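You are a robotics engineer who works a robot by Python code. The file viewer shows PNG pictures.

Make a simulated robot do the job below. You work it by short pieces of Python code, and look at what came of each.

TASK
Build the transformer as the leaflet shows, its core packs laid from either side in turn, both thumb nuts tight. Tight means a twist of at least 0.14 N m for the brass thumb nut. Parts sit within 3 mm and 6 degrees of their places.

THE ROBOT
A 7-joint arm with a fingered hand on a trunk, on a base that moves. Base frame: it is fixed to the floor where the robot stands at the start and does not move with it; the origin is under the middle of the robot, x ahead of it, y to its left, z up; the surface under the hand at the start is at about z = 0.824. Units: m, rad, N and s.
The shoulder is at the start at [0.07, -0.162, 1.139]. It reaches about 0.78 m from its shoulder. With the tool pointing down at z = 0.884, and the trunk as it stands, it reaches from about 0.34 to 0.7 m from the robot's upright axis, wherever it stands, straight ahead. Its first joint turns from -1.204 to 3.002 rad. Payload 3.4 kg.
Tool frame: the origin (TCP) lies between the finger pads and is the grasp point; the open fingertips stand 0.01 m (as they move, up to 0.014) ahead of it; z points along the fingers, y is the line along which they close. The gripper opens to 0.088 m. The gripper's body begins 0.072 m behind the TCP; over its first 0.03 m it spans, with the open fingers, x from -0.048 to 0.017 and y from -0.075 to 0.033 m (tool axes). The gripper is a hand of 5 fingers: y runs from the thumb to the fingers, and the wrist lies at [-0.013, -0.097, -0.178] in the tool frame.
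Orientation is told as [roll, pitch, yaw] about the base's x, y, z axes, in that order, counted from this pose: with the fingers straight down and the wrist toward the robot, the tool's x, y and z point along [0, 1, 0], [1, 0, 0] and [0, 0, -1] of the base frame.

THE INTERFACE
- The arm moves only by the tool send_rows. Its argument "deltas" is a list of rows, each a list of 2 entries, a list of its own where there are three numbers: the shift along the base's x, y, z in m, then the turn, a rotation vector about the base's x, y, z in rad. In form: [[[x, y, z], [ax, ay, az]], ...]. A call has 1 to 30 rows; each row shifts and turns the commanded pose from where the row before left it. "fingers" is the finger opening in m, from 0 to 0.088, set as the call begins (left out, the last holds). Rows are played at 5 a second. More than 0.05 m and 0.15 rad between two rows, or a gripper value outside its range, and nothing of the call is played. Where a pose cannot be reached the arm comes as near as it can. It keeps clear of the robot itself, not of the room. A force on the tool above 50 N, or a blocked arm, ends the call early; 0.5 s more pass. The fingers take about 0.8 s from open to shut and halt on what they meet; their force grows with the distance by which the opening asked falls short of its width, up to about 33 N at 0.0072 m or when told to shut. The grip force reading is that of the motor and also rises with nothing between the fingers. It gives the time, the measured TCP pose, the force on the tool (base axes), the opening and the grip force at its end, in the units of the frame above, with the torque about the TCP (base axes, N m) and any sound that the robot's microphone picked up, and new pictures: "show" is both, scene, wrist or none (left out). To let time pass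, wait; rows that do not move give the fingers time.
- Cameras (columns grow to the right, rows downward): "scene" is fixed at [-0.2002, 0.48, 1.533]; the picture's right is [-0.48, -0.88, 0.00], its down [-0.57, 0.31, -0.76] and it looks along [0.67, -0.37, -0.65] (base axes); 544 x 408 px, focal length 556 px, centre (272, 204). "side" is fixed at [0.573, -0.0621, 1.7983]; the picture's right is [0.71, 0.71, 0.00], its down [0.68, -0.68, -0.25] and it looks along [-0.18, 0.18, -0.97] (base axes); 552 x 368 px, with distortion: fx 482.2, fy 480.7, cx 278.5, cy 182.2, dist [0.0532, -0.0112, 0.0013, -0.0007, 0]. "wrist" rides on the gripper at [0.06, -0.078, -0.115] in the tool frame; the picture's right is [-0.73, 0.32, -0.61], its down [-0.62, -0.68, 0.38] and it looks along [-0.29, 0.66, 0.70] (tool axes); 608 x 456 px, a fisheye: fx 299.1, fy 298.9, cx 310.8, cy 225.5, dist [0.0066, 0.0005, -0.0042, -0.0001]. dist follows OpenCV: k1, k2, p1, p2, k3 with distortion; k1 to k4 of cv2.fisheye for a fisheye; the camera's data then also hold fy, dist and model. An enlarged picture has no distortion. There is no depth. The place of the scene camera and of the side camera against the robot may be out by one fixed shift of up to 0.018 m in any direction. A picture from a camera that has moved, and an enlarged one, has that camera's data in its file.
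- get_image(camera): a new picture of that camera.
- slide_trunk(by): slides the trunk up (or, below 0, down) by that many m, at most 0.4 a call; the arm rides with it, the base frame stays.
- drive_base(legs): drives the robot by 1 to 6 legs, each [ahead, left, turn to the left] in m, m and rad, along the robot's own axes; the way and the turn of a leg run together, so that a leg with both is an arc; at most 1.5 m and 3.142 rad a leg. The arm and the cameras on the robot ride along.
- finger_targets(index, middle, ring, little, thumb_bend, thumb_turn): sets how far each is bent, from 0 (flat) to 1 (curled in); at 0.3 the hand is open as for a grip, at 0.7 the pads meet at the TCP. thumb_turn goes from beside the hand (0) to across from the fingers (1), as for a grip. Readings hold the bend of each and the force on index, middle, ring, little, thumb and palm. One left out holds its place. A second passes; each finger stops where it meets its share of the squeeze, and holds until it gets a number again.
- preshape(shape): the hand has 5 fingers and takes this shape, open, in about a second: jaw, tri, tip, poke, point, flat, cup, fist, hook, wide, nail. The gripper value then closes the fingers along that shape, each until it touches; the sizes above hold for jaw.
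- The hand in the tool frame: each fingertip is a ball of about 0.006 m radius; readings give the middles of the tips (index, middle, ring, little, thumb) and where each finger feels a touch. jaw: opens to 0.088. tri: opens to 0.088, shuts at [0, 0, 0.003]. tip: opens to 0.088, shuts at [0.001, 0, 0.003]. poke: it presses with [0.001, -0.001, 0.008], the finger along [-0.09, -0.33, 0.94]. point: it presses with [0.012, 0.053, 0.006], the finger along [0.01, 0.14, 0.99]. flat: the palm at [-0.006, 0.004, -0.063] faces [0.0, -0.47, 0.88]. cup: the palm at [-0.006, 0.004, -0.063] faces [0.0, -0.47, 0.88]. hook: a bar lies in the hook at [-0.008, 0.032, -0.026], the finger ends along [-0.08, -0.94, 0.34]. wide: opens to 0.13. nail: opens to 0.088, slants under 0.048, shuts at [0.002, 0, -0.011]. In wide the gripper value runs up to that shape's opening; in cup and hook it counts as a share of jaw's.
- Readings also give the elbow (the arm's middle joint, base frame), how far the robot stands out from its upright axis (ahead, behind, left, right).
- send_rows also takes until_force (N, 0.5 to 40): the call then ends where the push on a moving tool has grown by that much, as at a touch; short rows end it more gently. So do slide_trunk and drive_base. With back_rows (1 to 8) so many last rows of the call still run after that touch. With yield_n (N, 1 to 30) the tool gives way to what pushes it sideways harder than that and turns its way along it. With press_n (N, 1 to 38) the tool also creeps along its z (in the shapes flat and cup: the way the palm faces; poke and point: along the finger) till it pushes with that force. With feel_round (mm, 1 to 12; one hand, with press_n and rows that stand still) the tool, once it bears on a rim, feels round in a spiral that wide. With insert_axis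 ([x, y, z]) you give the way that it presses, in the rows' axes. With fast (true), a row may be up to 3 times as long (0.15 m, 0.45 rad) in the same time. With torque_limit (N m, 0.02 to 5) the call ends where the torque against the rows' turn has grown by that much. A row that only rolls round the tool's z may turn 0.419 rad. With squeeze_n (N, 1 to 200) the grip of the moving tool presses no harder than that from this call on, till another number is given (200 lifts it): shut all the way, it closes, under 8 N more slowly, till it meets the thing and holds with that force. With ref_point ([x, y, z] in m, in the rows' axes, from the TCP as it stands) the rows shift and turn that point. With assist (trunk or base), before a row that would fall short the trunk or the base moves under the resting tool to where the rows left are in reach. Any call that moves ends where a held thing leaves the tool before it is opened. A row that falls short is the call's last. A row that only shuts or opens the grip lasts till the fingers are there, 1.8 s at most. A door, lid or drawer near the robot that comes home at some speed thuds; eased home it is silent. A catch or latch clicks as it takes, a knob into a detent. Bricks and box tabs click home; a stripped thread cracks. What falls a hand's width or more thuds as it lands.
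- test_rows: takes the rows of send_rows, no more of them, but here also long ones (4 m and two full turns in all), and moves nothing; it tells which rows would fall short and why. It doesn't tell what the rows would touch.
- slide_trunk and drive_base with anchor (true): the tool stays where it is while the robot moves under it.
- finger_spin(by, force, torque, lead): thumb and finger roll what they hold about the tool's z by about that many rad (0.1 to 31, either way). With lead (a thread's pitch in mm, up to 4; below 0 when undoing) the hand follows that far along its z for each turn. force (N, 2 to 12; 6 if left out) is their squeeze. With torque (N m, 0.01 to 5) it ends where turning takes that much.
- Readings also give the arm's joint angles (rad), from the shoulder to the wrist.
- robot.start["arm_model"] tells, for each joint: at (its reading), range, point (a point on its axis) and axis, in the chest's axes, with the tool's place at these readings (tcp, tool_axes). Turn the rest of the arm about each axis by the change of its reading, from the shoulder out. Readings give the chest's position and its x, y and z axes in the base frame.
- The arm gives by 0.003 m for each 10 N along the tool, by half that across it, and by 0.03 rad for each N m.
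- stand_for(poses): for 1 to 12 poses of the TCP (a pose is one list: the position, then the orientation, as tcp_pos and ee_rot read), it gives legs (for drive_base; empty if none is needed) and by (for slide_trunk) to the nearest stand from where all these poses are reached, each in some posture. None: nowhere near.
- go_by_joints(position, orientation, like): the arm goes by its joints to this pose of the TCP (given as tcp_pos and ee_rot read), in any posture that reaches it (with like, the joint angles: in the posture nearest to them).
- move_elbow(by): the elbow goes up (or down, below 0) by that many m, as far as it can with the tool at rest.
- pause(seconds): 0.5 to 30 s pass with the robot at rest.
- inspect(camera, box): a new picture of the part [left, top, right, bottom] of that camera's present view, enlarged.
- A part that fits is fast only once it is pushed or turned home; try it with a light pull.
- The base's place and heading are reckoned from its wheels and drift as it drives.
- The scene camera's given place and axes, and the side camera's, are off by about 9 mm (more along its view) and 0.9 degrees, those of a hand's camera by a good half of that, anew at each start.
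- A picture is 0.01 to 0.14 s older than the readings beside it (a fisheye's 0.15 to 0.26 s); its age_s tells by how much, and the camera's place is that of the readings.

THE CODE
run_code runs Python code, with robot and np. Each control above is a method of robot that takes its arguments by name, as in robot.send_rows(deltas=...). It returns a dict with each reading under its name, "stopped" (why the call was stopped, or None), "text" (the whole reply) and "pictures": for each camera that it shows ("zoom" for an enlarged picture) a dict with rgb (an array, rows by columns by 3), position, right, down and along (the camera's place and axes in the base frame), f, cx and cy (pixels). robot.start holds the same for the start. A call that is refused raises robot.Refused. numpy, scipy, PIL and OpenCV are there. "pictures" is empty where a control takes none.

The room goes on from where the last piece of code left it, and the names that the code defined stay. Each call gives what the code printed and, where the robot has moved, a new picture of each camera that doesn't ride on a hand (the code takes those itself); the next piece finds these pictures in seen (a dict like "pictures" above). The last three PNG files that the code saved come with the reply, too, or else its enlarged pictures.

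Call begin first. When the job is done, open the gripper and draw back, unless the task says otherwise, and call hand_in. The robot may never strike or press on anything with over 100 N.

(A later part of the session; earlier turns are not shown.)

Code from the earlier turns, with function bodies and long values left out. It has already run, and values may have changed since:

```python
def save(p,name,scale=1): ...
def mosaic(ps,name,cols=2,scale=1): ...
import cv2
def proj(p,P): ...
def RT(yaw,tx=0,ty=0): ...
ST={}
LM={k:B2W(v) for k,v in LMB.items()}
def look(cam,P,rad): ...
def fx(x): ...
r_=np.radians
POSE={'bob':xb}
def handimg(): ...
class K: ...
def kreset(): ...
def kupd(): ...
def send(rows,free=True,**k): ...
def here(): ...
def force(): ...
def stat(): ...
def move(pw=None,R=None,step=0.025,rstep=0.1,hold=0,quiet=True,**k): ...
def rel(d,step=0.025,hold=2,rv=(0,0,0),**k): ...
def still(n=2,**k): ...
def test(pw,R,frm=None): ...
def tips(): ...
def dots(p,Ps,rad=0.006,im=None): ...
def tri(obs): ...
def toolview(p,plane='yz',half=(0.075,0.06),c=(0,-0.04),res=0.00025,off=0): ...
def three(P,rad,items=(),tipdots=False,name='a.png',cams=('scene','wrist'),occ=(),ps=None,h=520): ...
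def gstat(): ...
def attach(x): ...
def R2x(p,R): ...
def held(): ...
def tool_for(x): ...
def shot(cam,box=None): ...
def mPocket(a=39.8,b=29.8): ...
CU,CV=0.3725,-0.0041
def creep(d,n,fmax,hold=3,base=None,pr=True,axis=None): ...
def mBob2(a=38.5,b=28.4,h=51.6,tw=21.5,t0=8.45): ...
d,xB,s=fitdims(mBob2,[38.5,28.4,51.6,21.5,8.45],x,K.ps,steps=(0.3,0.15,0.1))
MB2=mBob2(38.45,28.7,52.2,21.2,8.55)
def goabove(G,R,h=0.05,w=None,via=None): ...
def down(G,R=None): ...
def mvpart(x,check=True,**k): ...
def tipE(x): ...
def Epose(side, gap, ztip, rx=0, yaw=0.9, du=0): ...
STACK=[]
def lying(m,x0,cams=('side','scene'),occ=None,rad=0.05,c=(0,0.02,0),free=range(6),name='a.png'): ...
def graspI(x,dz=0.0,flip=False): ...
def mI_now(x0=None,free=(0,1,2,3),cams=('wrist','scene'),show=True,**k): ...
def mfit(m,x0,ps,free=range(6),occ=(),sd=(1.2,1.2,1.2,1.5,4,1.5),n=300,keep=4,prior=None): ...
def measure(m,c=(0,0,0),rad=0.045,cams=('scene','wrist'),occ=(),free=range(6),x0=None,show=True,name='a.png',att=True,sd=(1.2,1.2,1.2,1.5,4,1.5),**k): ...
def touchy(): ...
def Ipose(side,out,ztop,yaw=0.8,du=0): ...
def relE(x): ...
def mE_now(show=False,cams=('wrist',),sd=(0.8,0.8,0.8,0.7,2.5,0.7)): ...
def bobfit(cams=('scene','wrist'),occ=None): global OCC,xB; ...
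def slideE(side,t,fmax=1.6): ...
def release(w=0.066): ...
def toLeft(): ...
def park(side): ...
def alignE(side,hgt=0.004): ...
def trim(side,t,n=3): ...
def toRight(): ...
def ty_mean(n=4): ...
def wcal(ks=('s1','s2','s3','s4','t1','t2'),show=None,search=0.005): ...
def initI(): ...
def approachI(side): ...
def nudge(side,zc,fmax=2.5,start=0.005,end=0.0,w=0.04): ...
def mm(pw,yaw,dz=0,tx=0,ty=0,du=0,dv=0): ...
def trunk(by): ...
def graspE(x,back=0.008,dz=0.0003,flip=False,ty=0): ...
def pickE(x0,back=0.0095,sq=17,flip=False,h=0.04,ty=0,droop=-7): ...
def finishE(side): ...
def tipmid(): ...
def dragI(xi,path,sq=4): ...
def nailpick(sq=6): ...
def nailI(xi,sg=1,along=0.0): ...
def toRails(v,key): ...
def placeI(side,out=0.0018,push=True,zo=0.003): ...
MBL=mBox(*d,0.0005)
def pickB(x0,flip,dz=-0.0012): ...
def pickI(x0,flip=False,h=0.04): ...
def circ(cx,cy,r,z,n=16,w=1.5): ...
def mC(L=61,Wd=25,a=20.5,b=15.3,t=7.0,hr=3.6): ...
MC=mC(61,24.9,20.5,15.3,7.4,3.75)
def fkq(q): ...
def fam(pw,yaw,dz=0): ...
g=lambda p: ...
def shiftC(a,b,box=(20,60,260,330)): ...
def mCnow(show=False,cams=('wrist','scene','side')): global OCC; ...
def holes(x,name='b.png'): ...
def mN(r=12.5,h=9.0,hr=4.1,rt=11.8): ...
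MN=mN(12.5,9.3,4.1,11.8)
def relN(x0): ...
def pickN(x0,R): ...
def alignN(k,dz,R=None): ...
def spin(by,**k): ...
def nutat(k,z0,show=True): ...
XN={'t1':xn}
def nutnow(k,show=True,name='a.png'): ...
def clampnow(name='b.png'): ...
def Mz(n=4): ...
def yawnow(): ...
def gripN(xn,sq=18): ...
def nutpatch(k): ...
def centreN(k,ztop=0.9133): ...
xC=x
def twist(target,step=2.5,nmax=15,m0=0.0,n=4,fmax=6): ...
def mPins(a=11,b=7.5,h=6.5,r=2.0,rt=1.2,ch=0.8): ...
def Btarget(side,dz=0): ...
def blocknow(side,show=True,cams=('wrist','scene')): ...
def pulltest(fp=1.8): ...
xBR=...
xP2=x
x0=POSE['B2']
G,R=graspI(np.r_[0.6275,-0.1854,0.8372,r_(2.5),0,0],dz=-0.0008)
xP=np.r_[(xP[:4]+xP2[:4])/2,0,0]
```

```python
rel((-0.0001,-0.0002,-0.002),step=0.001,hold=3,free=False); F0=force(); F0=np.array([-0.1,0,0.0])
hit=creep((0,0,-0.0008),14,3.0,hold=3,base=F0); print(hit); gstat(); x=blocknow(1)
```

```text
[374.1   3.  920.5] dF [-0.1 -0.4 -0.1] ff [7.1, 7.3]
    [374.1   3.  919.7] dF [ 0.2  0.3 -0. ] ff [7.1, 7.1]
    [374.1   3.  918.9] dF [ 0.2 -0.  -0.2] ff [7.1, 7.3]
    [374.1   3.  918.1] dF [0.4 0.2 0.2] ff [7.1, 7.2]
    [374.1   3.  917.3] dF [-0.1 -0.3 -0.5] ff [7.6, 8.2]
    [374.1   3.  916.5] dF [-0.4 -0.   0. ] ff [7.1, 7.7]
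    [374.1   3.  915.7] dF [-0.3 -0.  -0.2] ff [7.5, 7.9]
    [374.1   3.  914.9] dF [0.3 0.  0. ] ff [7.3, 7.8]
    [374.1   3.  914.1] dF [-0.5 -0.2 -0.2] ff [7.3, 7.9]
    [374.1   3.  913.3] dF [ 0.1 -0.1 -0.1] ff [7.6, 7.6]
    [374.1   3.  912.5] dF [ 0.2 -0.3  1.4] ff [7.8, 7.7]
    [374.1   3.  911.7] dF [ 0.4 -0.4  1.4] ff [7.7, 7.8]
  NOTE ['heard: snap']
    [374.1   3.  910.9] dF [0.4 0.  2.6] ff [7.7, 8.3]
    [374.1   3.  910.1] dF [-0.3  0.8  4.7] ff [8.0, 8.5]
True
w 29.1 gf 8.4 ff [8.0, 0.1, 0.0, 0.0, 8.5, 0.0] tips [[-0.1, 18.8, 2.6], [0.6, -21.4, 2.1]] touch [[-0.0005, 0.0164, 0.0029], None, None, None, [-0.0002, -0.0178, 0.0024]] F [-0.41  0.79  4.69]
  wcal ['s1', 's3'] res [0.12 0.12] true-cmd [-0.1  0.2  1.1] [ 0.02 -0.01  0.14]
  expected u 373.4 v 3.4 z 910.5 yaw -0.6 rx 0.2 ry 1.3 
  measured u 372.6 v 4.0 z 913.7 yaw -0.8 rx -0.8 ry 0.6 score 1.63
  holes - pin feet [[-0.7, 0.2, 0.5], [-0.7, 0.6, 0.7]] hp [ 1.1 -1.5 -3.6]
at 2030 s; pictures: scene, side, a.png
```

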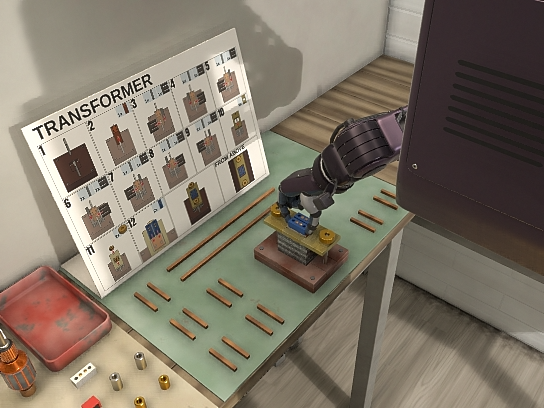

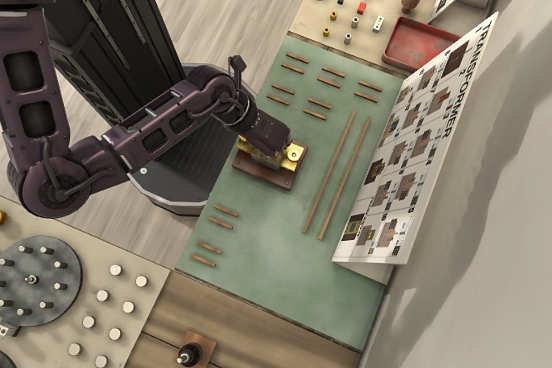

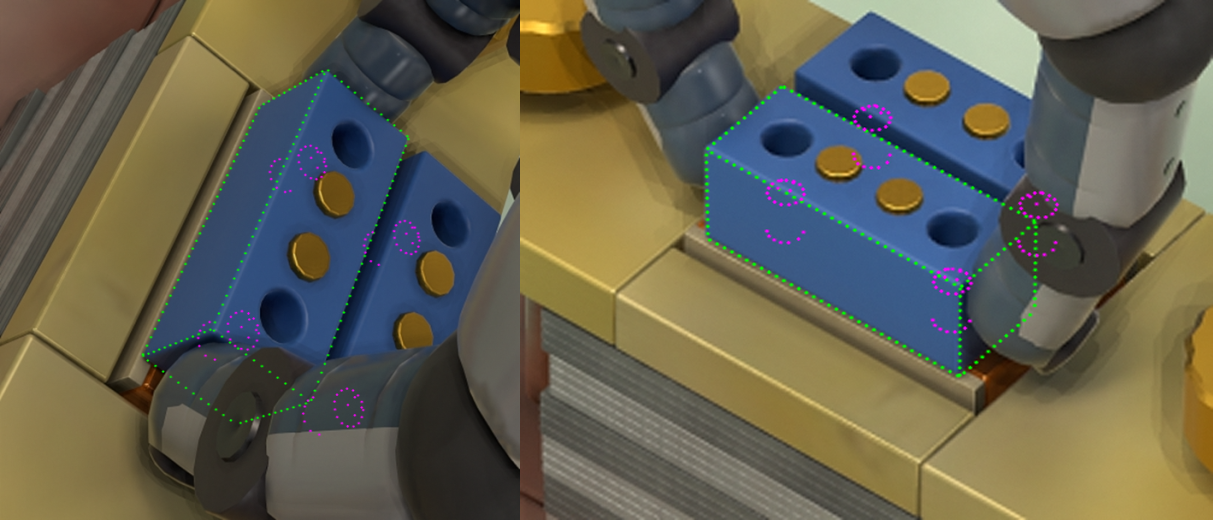

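```python
SIDE=1; x=pulltest(1.7); release(0.039); rel((0,0,0.04),step=0.008,hold=2); kreset()
move((0.43,-0.10,0.96),RT(5),hold=3,quiet=False); wcal(ks=('s1','s2','s3','s4'))
xBL=measure(MBL,(0,0,-0.008),0.03,x0=Btarget(1,0.0002),cams=('side','scene','wrist'),att=False,sd=(0.5,0.5,0.5,1,1,1),occ=[(MBL,xBR)],show=False)
xBR=measure(MBL,(0,0,-0.008),0.03,x0=xBR,cams=('side','scene','wrist'),att=False,sd=(0.5,0.5,0.5,1,1,1),occ=[(MBL,xBL)],show=False)
three(None,0,[(MBL,xBL),(MBL,xBR)],ps=K.ps,occ=[(MBL,xBL),(MBL,xBR)],name='b.png')
for k in ('t1','t2'):
    XN[k]=measure(MN,(0,0,-0.006),0.022,x0=XN[k],cams=('side','scene'),free=(0,1,2,4,5),sd=(0.3,0.3,0.7,1,1,1),att=False,show=False)
xC=measure(MC,(0,0,0),0.07,x0=xC,cams=('wrist','scene','side'),att=False,sd=(0.3,0.3,0.3,0.3,0.4,0.4),occ=[(MN,v) for v in XN.values()]+[(MB2,xB),(MBL,xBL),(MBL,xBR)],show=False); mosaic(K.ps,'c.png',3)
```

```text
910.6 [0.3 0.6 4.9]
    911.1 [0.6 0.8 3.7]
    911.6 [0.1 0.1 3.4]
    912.1 [0.8 0.2 1.6]
    912.6 [ 0.4 -0.2  1.2]
    913.1 [ 0.  -0.4  1.4]
    913.6 [0.8 0.7 0.6]
    914.1 [-0.1 -0.1 -0.7]
    914.6 [-0.  -0.  -1.3]
    915.1 [-0.1  0.1 -1.8]
  wcal ['s1', 's3'] res [0.08 0.07] true-cmd [ 0.2  0.4 -1.1] [-0.    0.04  0.04]
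  expected u 372.6 v 4.0 z 918.7 yaw -0.8 rx -0.8 ry 0.6 
  measured u 373.4 v 3.3 z 913.8 yaw -0.2 rx -0.4 ry 1.1 score 1.61
  holes - pin feet [[0.0, -0.3, 0.5], [0.0, -0.1, 0.9]] hp [ 0.3 -0.6  1.2]
w 37.8 gf 0.1 ff [0.2, 0.0, 0.0, 0.1, 0.0, 0.0] tips [[0.5, 24.7, 3.9], [0.2, -27.7, 2.8]] touch None F [-0.27  0.07  0.15]
cmd [430.1 -99.3 960.6] read [430.3 -98.6 961.3] F [ 0.1  0.3 -0. ] w 37.8 gf 0.1 q [ 0.49  1.11 -1.1   2.03  0.35 -0.9   1.07] trunk 1.359
  wcal ['s2', 's4'] res [0.06 0.1 ] true-cmd [ 0.6  1.  -0.2] [ 0.04 -0.03 -0.14]
  expected u 373.1 v 3.4 z 913.3 yaw 0.2 rx 0.0 ry 0.0 
  measured u 373.0 v 3.5 z 913.3 yaw -0.2 rx -1.1 ry -0.3 score 2.19
  expected u 373.2 v -11.4 z 913.2 yaw -1.3 rx -1.4 ry -0.2 
  measured u 373.1 v -11.5 z 913.4 yaw -1.3 rx -1.3 ry -0.3 score 2.02
  expected u 422.7 v -4.0 z 913.4 yaw 0.0 rx -0.2 ry -0.1 
  measured u 422.7 v -4.0 z 913.4 yaw 0.0 rx -0.2 ry -0.2 score 2.03
  expected u 322.6 v -3.9 z 913.4 yaw 0.0 rx -0.4 ry 0.1 
  measured u 322.6 v -3.9 z 913.3 yaw 0.0 rx -0.2 ry -0.3 score 1.79
  expected u 373.1 v -4.0 z 898.3 yaw -0.5 rx -0.5 ry -0.0 
  measured u 373.0 v -4.0 z 898.3 yaw -0.3 rx -0.6 ry -0.1 score 2.38
at 2050 s; pictures: scene, side, a.png, b.png, c.png
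```

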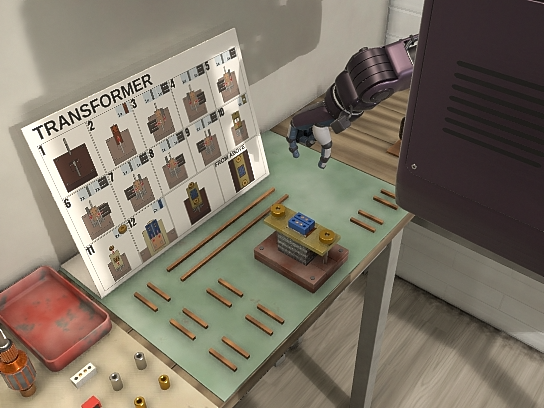

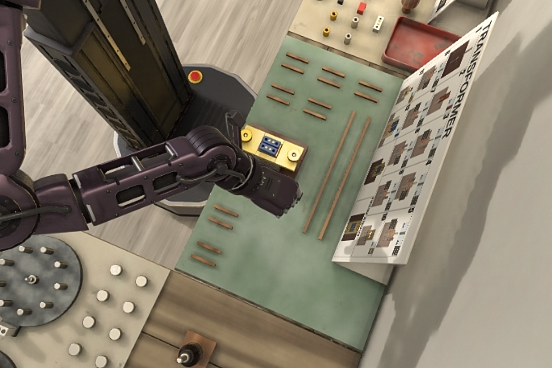

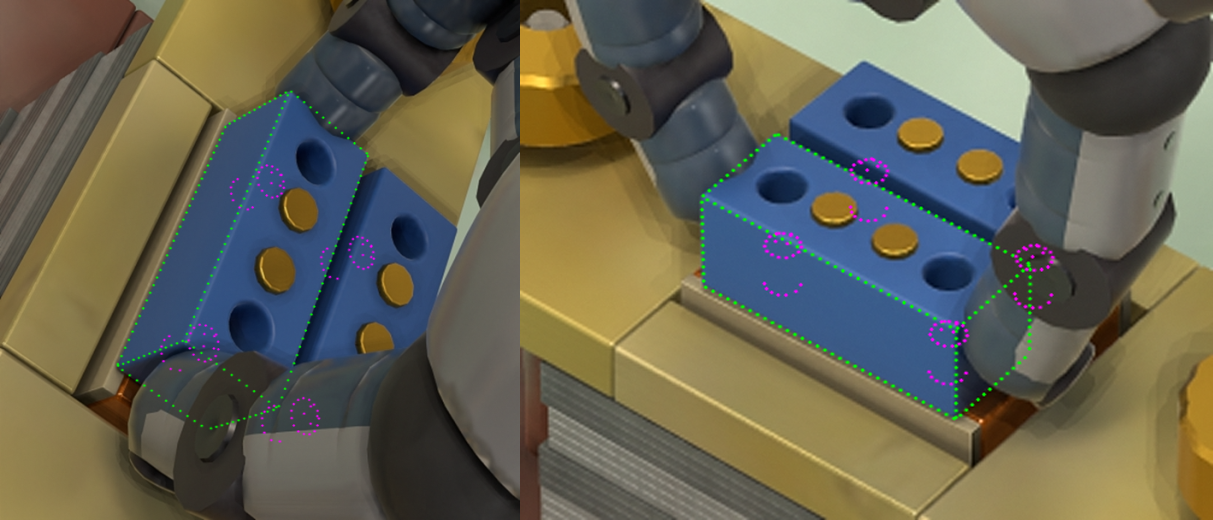

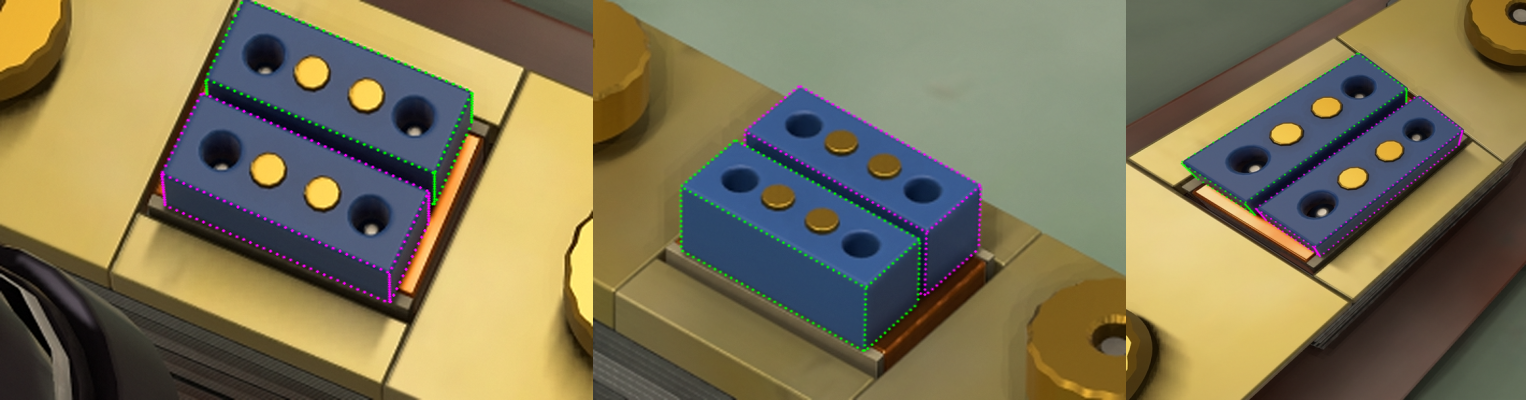

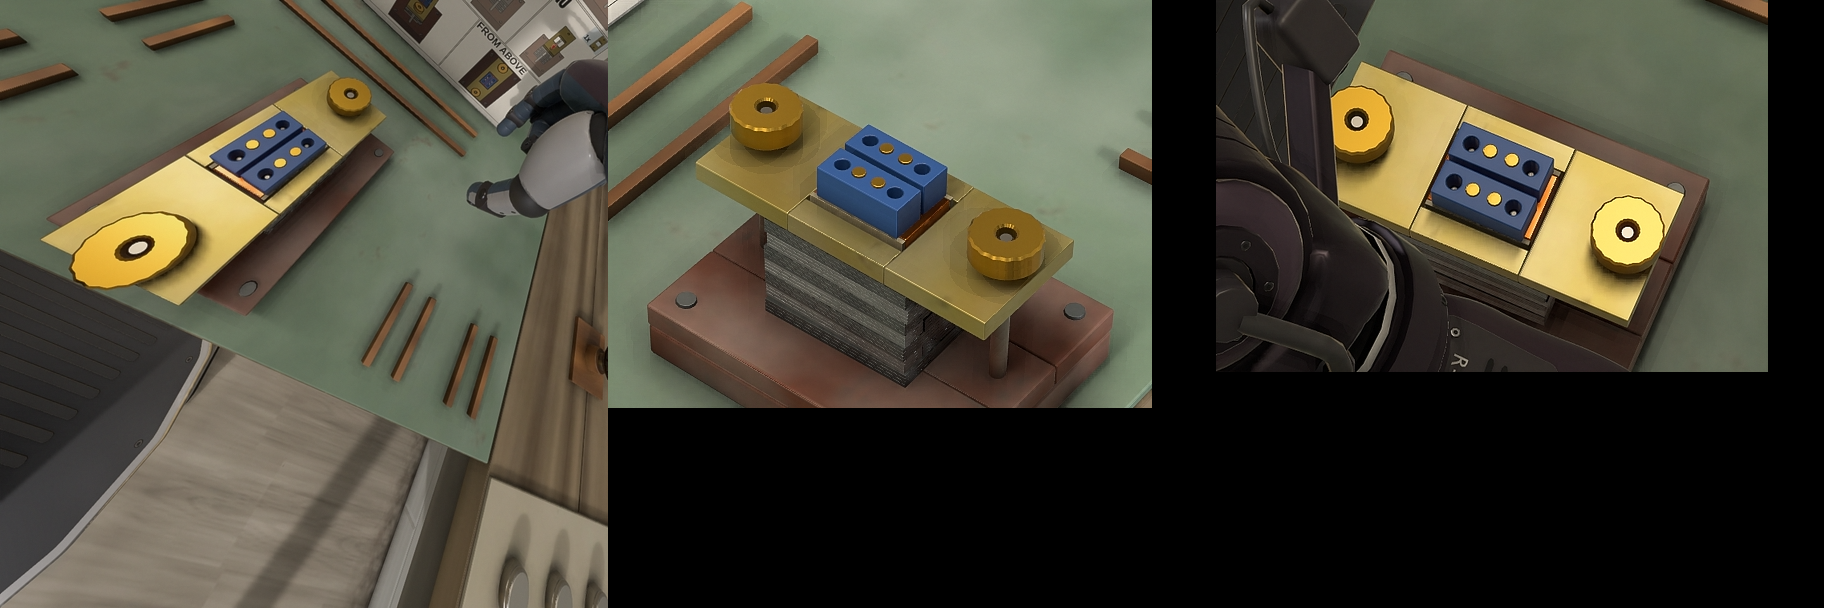

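```python
OCC=[(MB2,xB),(MC,xC),(MN,XN['t1']),(MN,XN['t2']),(MBL,xBR),(MBL,xBL)]+STACK
move((0.45,-0.02,0.99),RT(20)); move((0.42,0.07,0.985),RT(30)); move((0.40,0.07,0.98),RT(90),hold=0); move((0.435,-0.135,0.97),RT(90),hold=0,quiet=False)
goabove(np.array([0.435,-0.14,0.85]),RT(90),0.0); still(4); stat(); wcal(ks=('s1','s2','s3','s4'))
p=look('wrist',np.array([CU,CV,0.885]),0.068); save(p,'a.png',2)
ps=[look('wrist',np.r_[LM[k][:2],0.903],0.02) for k in('t2','t1')]; mosaic(ps,'b.png',2)
p2=look('wrist',np.array([CU,CV-0.02,0.87]),0.04); three(None,0,STACK,ps=[p2],occ=OCC,name='c.png',h=900)
```

```text
cmd [ 434.8 -135.2  970. ] read [ 434.1 -135.9  970.2] F [ 0.9  0.6 -0.4] w 37.8 gf 0.0 q [ 0.93  1.06 -1.38  1.41  2.03 -1.03 -1.56] trunk 1.361
cmd [ 434.6 -140.   849.9] read [ 433.  -139.9  849.8] F [-0.2 -0.2  0.1] w 37.8 gf 0.1 q [ 0.75  0.79 -1.35  0.91  2.12 -1.01 -1.92] trunk 1.359
  wcal ['s1', 's2', 's3'] res [0.13 0.04 0.14] true-cmd [ 0.4  0.7 -1.4] [-0.12 -0.11  0.02]
at 2060 s; pictures: scene, side, a.png, b.png, c.png
```

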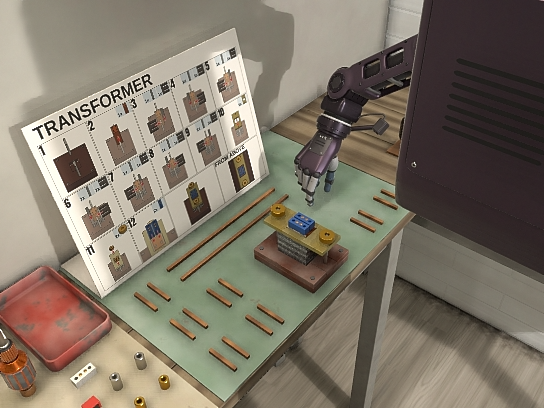

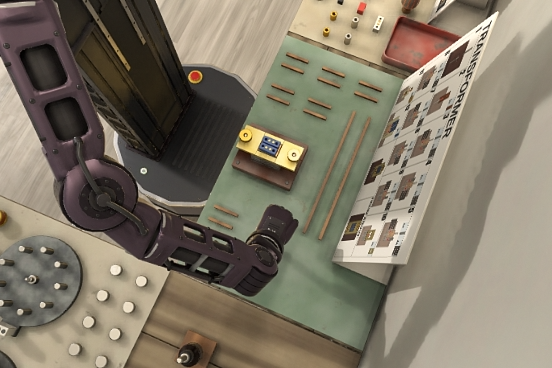

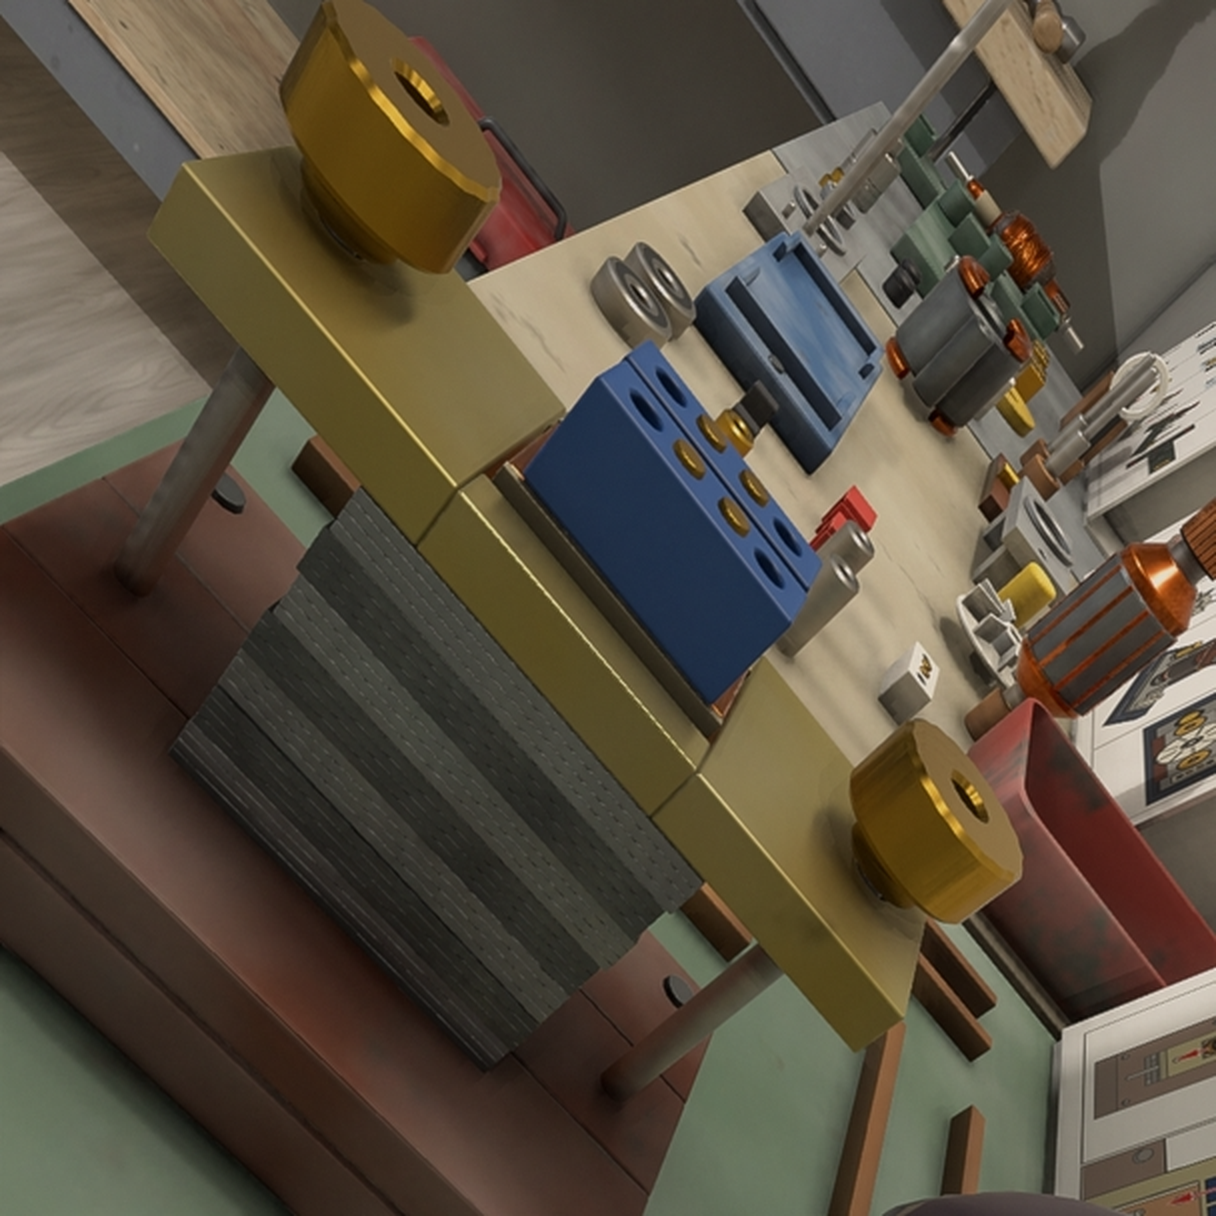

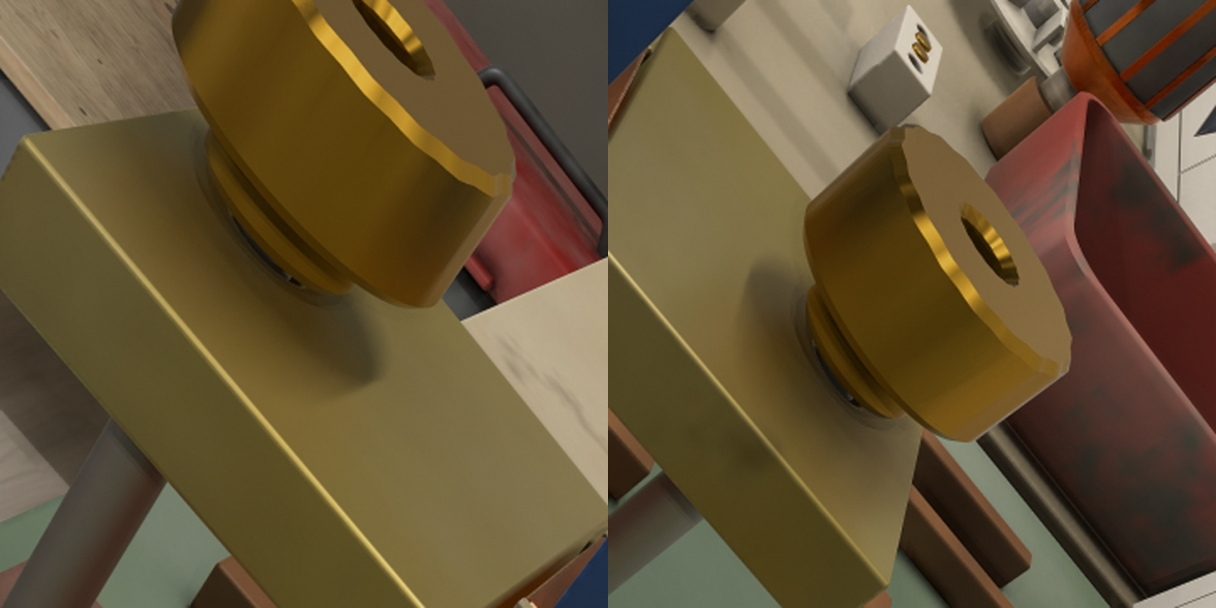

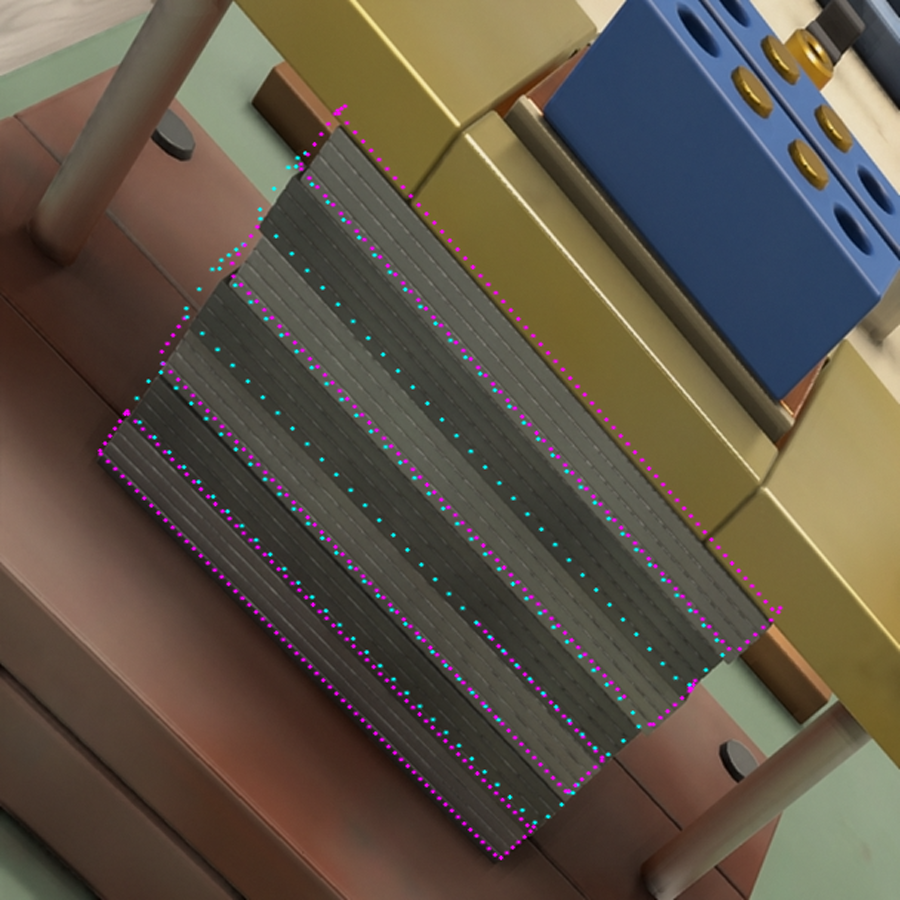

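```python
def vplane(p,C,half=0.016,res=0.00005):
    d=np.array(C)-p['position']; d[2]=0; d/=np.linalg.norm(d); a=np.cross(d,[0,0,1.]); n=int(half/res)
    S,Zz=np.meshgrid((np.arange(2*n+1)-n)*res,(n-np.arange(2*n+1))*res); P=np.array(C)+S.reshape(-1,1)*a+Zz.reshape(-1,1)*[0,0,1.]
    uv=proj(p,P).astype(np.float32).reshape(2*n+1,2*n+1,2); im=np.ascontiguousarray(cv2.remap(p['rgb'],uv[...,0],uv[...,1],cv2.INTER_CUBIC)); im=np.clip(im*1.5,0,255).astype(np.uint8)
    for z in np.arange(0.894,0.917,0.002):
        i=int(round(n-(z-C[2])/res)); cv2.putText(im,f'{z*1e3:.0f}',(2,i+4),0,0.4,(255,255,255),1)
        for j in range(40,2*n,20): cv2.circle(im,(j,i),1,(0,255,255),-1)
    return im
mosaic([vplane(p,np.r_[LM[k][:2],0.903]) for p,k in zip(ps,('t2','t1'))],'a.png',2)
```

```text
at 2060 s; pictures: a.png
```

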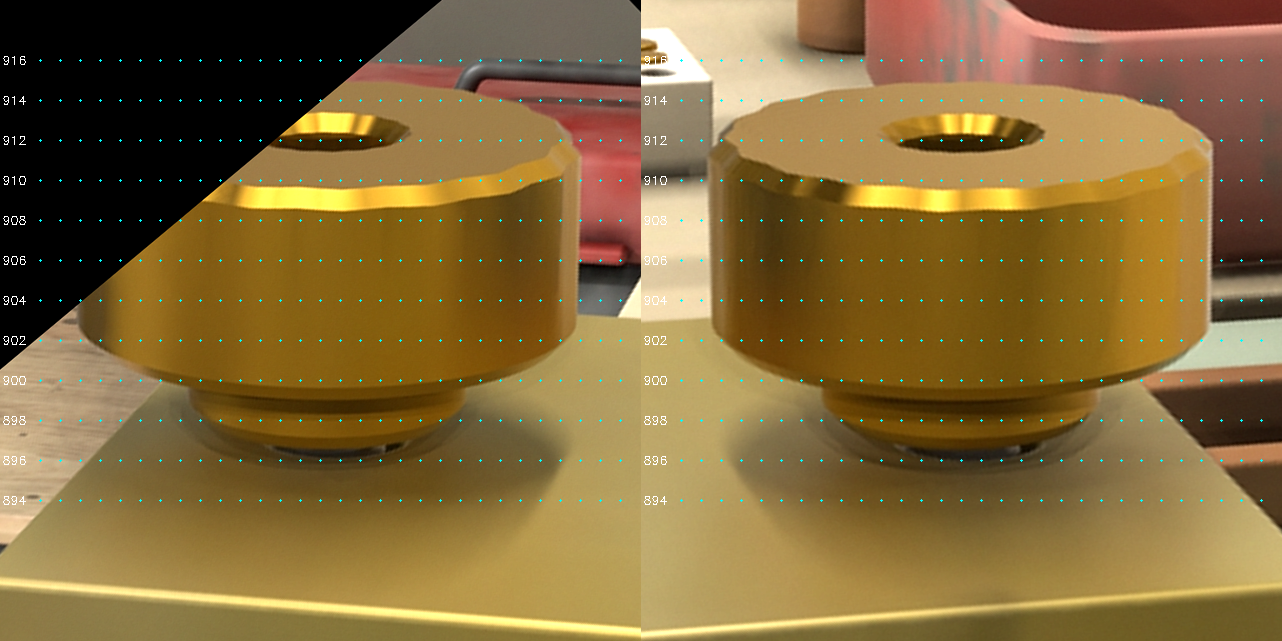

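```python
rel((0,0,0.15),step=0.02,hold=0); move((0.41,0.07,1.0),RT(90)); move((0.43,0.10,1.0),RT(35)); move((0.43,-0.05,1.02),RT(20)); move((0.40,-0.19,1.06),RT(5),hold=3,quiet=False,fingers=0.088)
print(robot.start.get('pictures',{}).keys())
now={c:robot.get_image(camera=c)['pictures'][c] for c in('scene','side')}
st=robot.start.get('pictures',{})
ims=[]
for c in('scene','side'):
    if c in st: ims+=[st[c]['rgb'],now[c]['rgb']]
if ims: mosaic(ims,'a.png',2,1.5)
ps=[look(c,np.array([CU,CV,0.88]),0.07) for c in ('scene','side')]; three(None,0,[],ps=ps,name='b.png',h=600)
p2=look('scene',np.array([CU,CV+0.02,0.87]),0.042); three(None,0,STACK,ps=[p2],occ=OCC,name='c.png',h=800)
```

```text
cmd [ 400.  -189.8 1060.1] read [ 400.1 -188.5 1061.3] F [ 0.1 -0.2  0.3] w 82.0 gf 0.0 q [ 0.69  1.56 -1.16  2.18  0.75 -0.7   0.89] trunk 1.359
dict_keys(['scene', 'wrist', 'side'])
at 2071 s; pictures: scene, side, a.png, b.png, c.png
```

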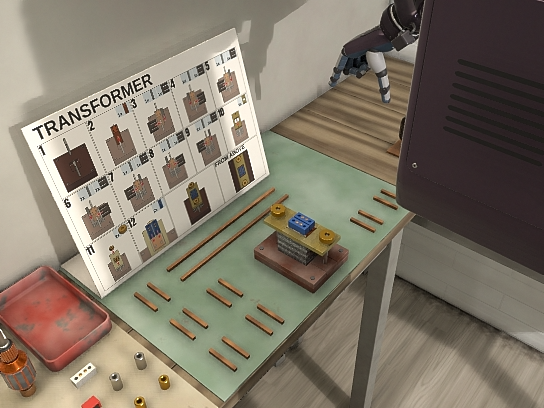

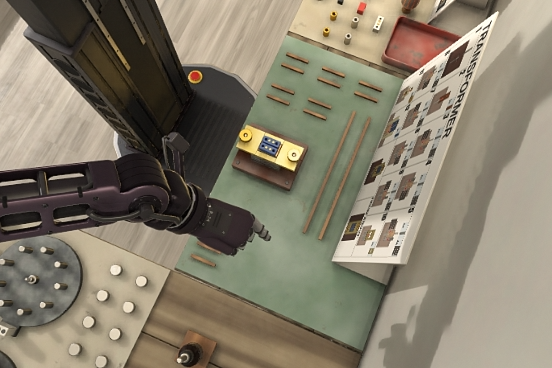

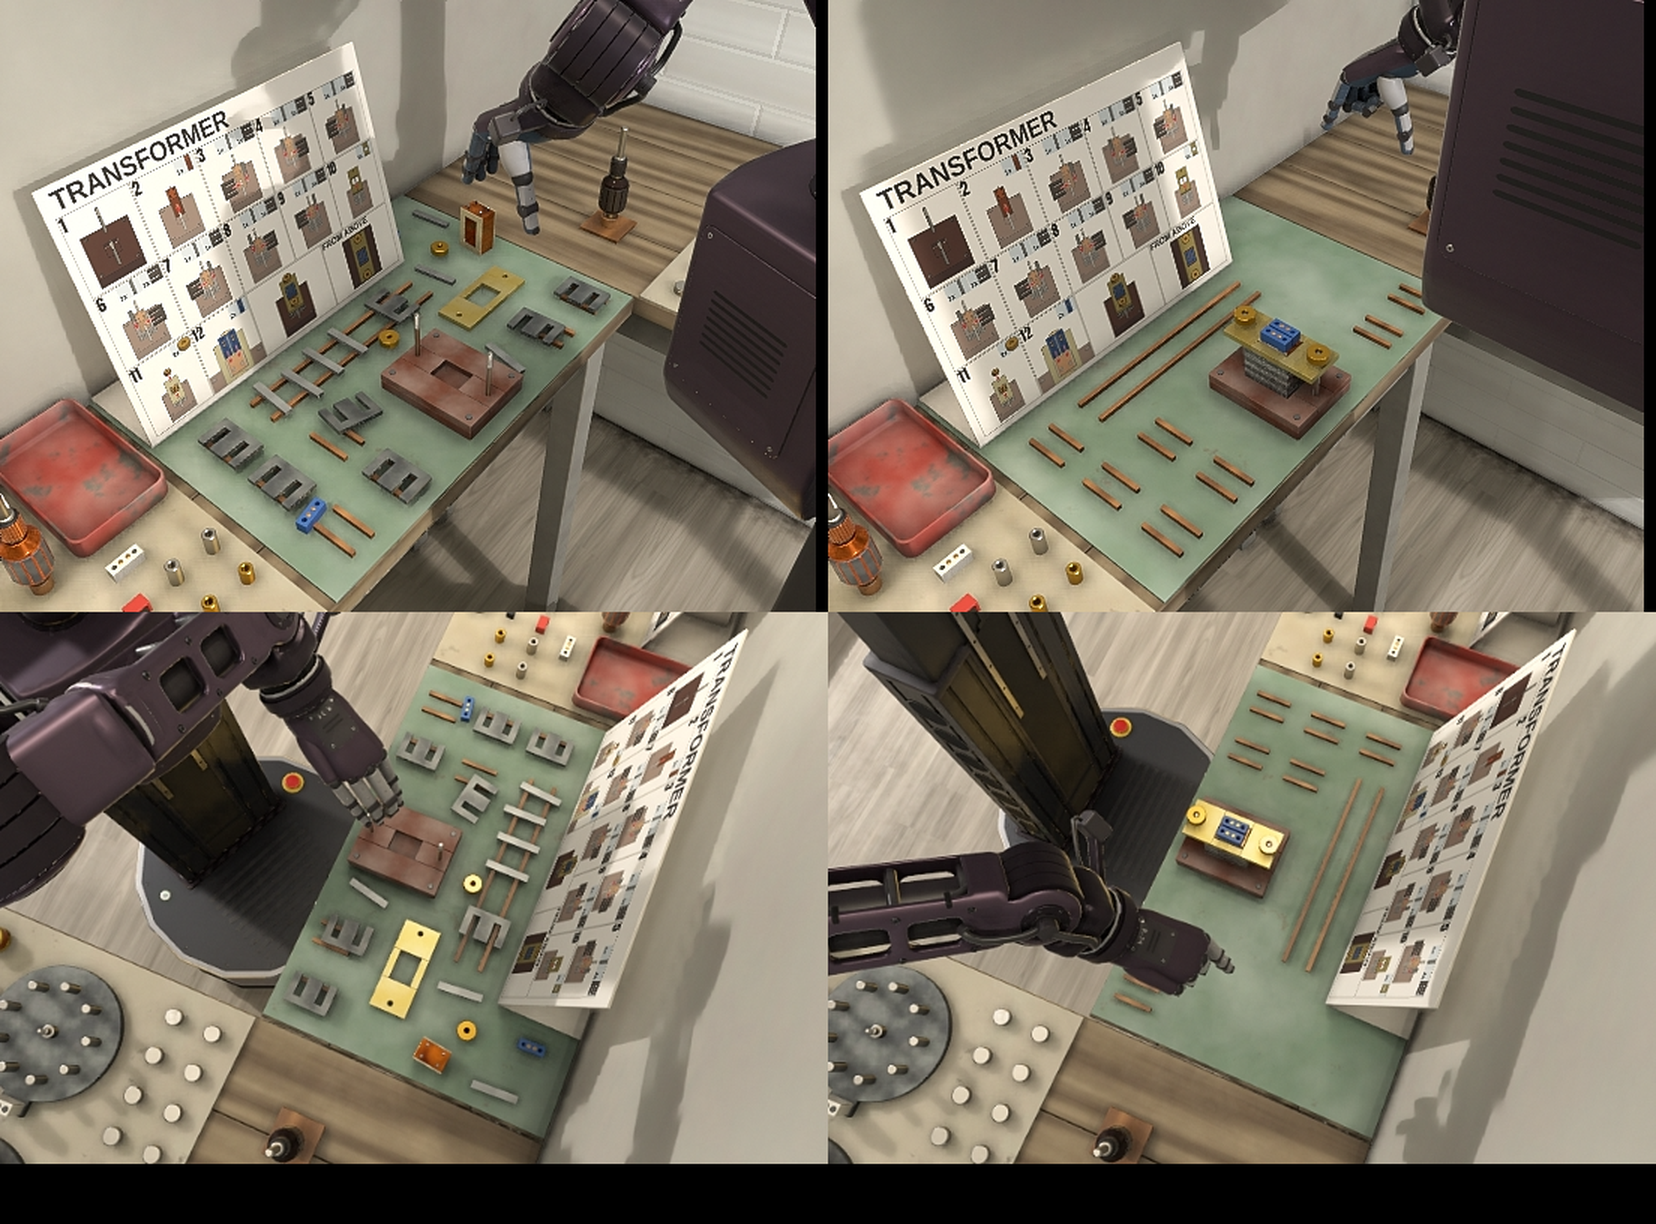

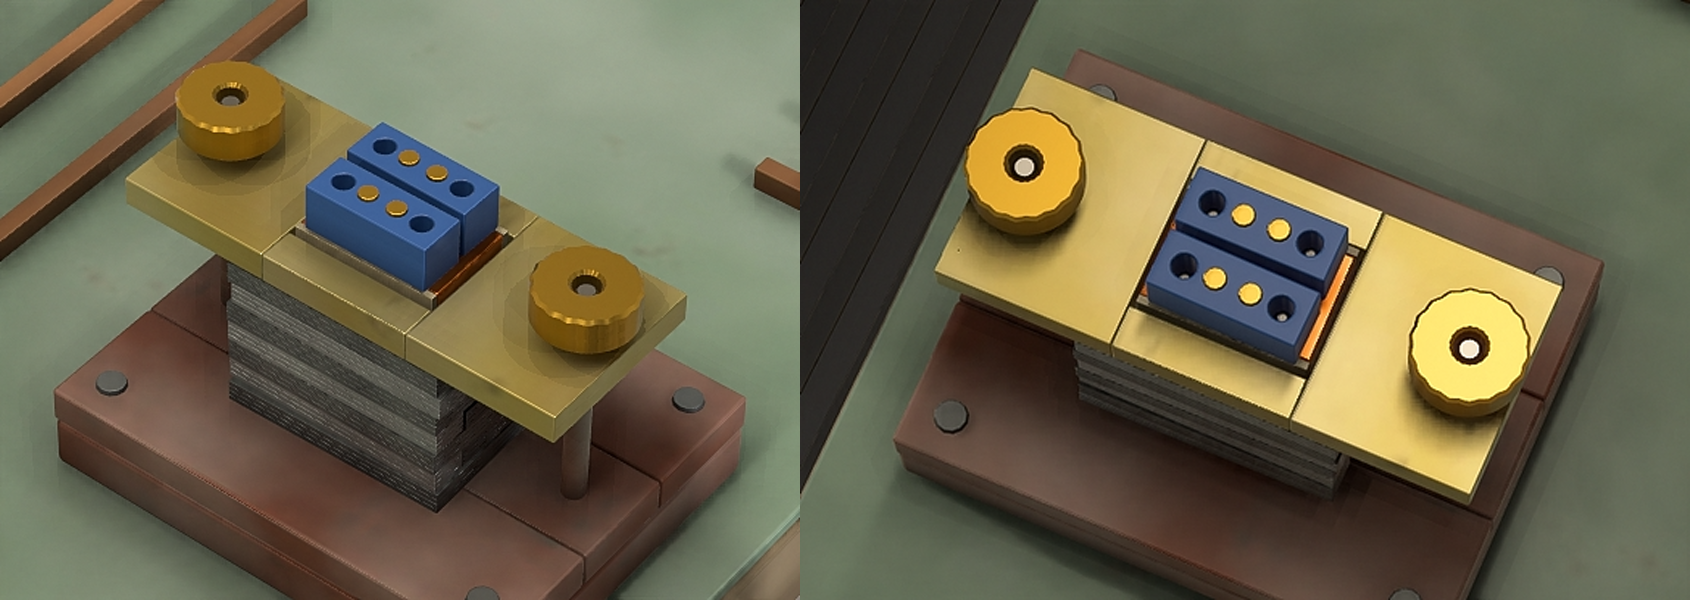

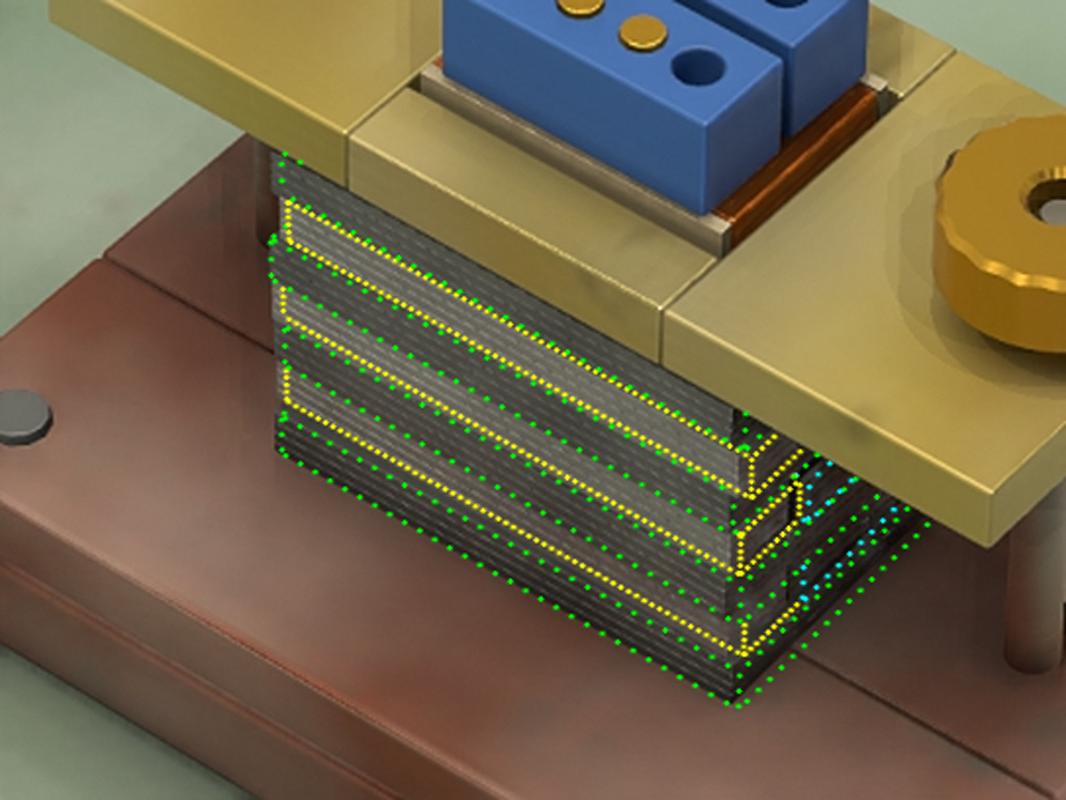

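```python
def face(p,v,half=0.04,res=0.00007):
    n=int(half/res); m=int(0.028/res); S,Zz=np.meshgrid((np.arange(2*n+1)-n)*res,(m-np.arange(2*m+1))*res)
    P=np.c_[CU+S.ravel(),np.full(S.size,v),0.871+Zz.ravel()]; uv=proj(p,P).astype(np.float32).reshape(S.shape+(2,))
    im=np.ascontiguousarray(np.clip(cv2.remap(p['rgb'],uv[...,0],uv[...,1],cv2.INTER_CUBIC)*1.8,0,255).astype(np.uint8))
    for du,col in((-0.033,(255,0,0)),(-0.03,(0,255,0)),(-0.027,(255,0,0)),(0.027,(255,0,0)),(0.03,(0,255,0)),(0.033,(255,0,0))):
        j=int(round(n+du/res))
        for i in range(0,2*m,10): cv2.circle(im,(j,i),1,col,-1)
    return im
mosaic([face(p,CV-0.025),face(p2,CV+0.025)],'a.png',2,0.8)
```

```text
at 2071 s; pictures: a.png
```

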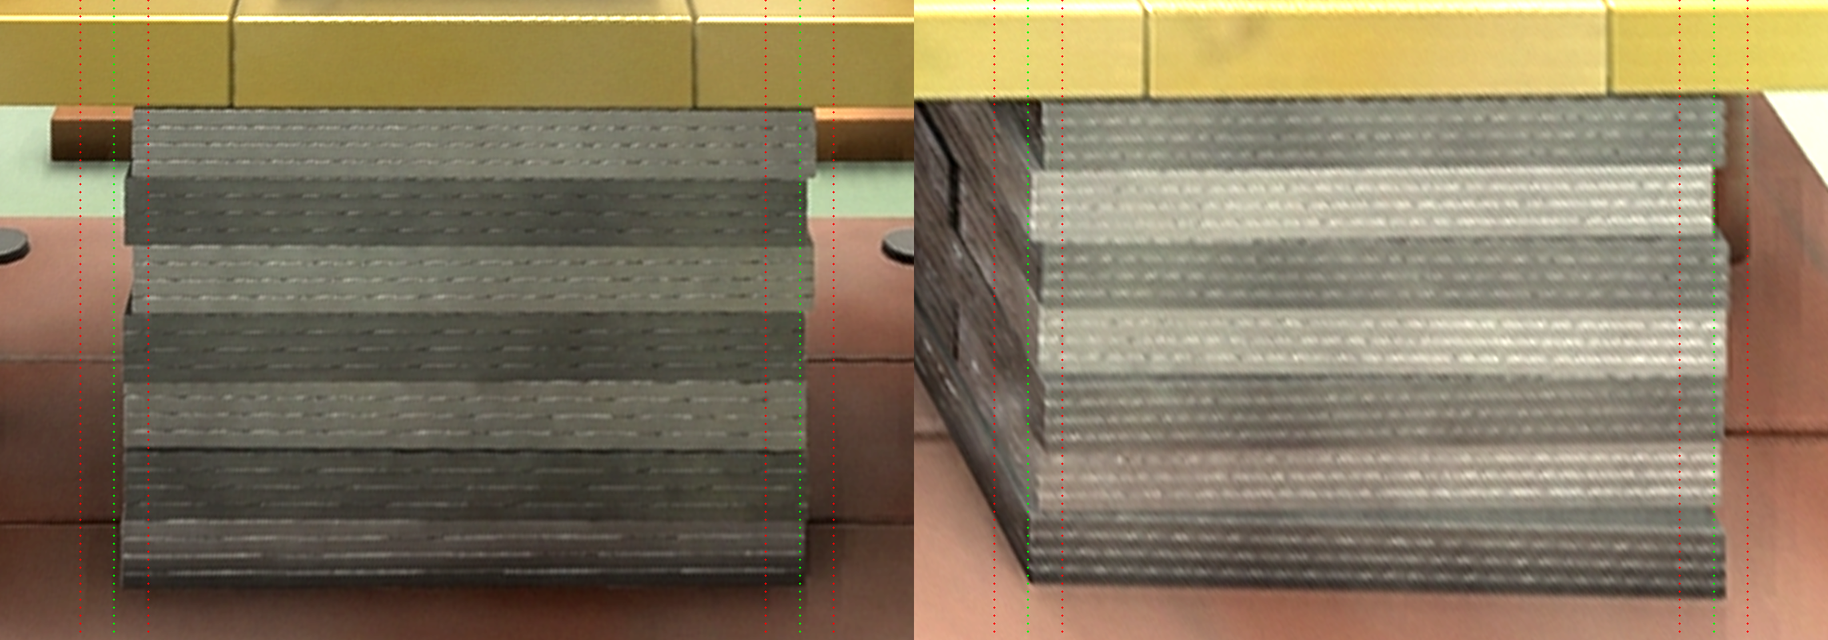

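Request:
hand_in()

```text
Handed in.
```

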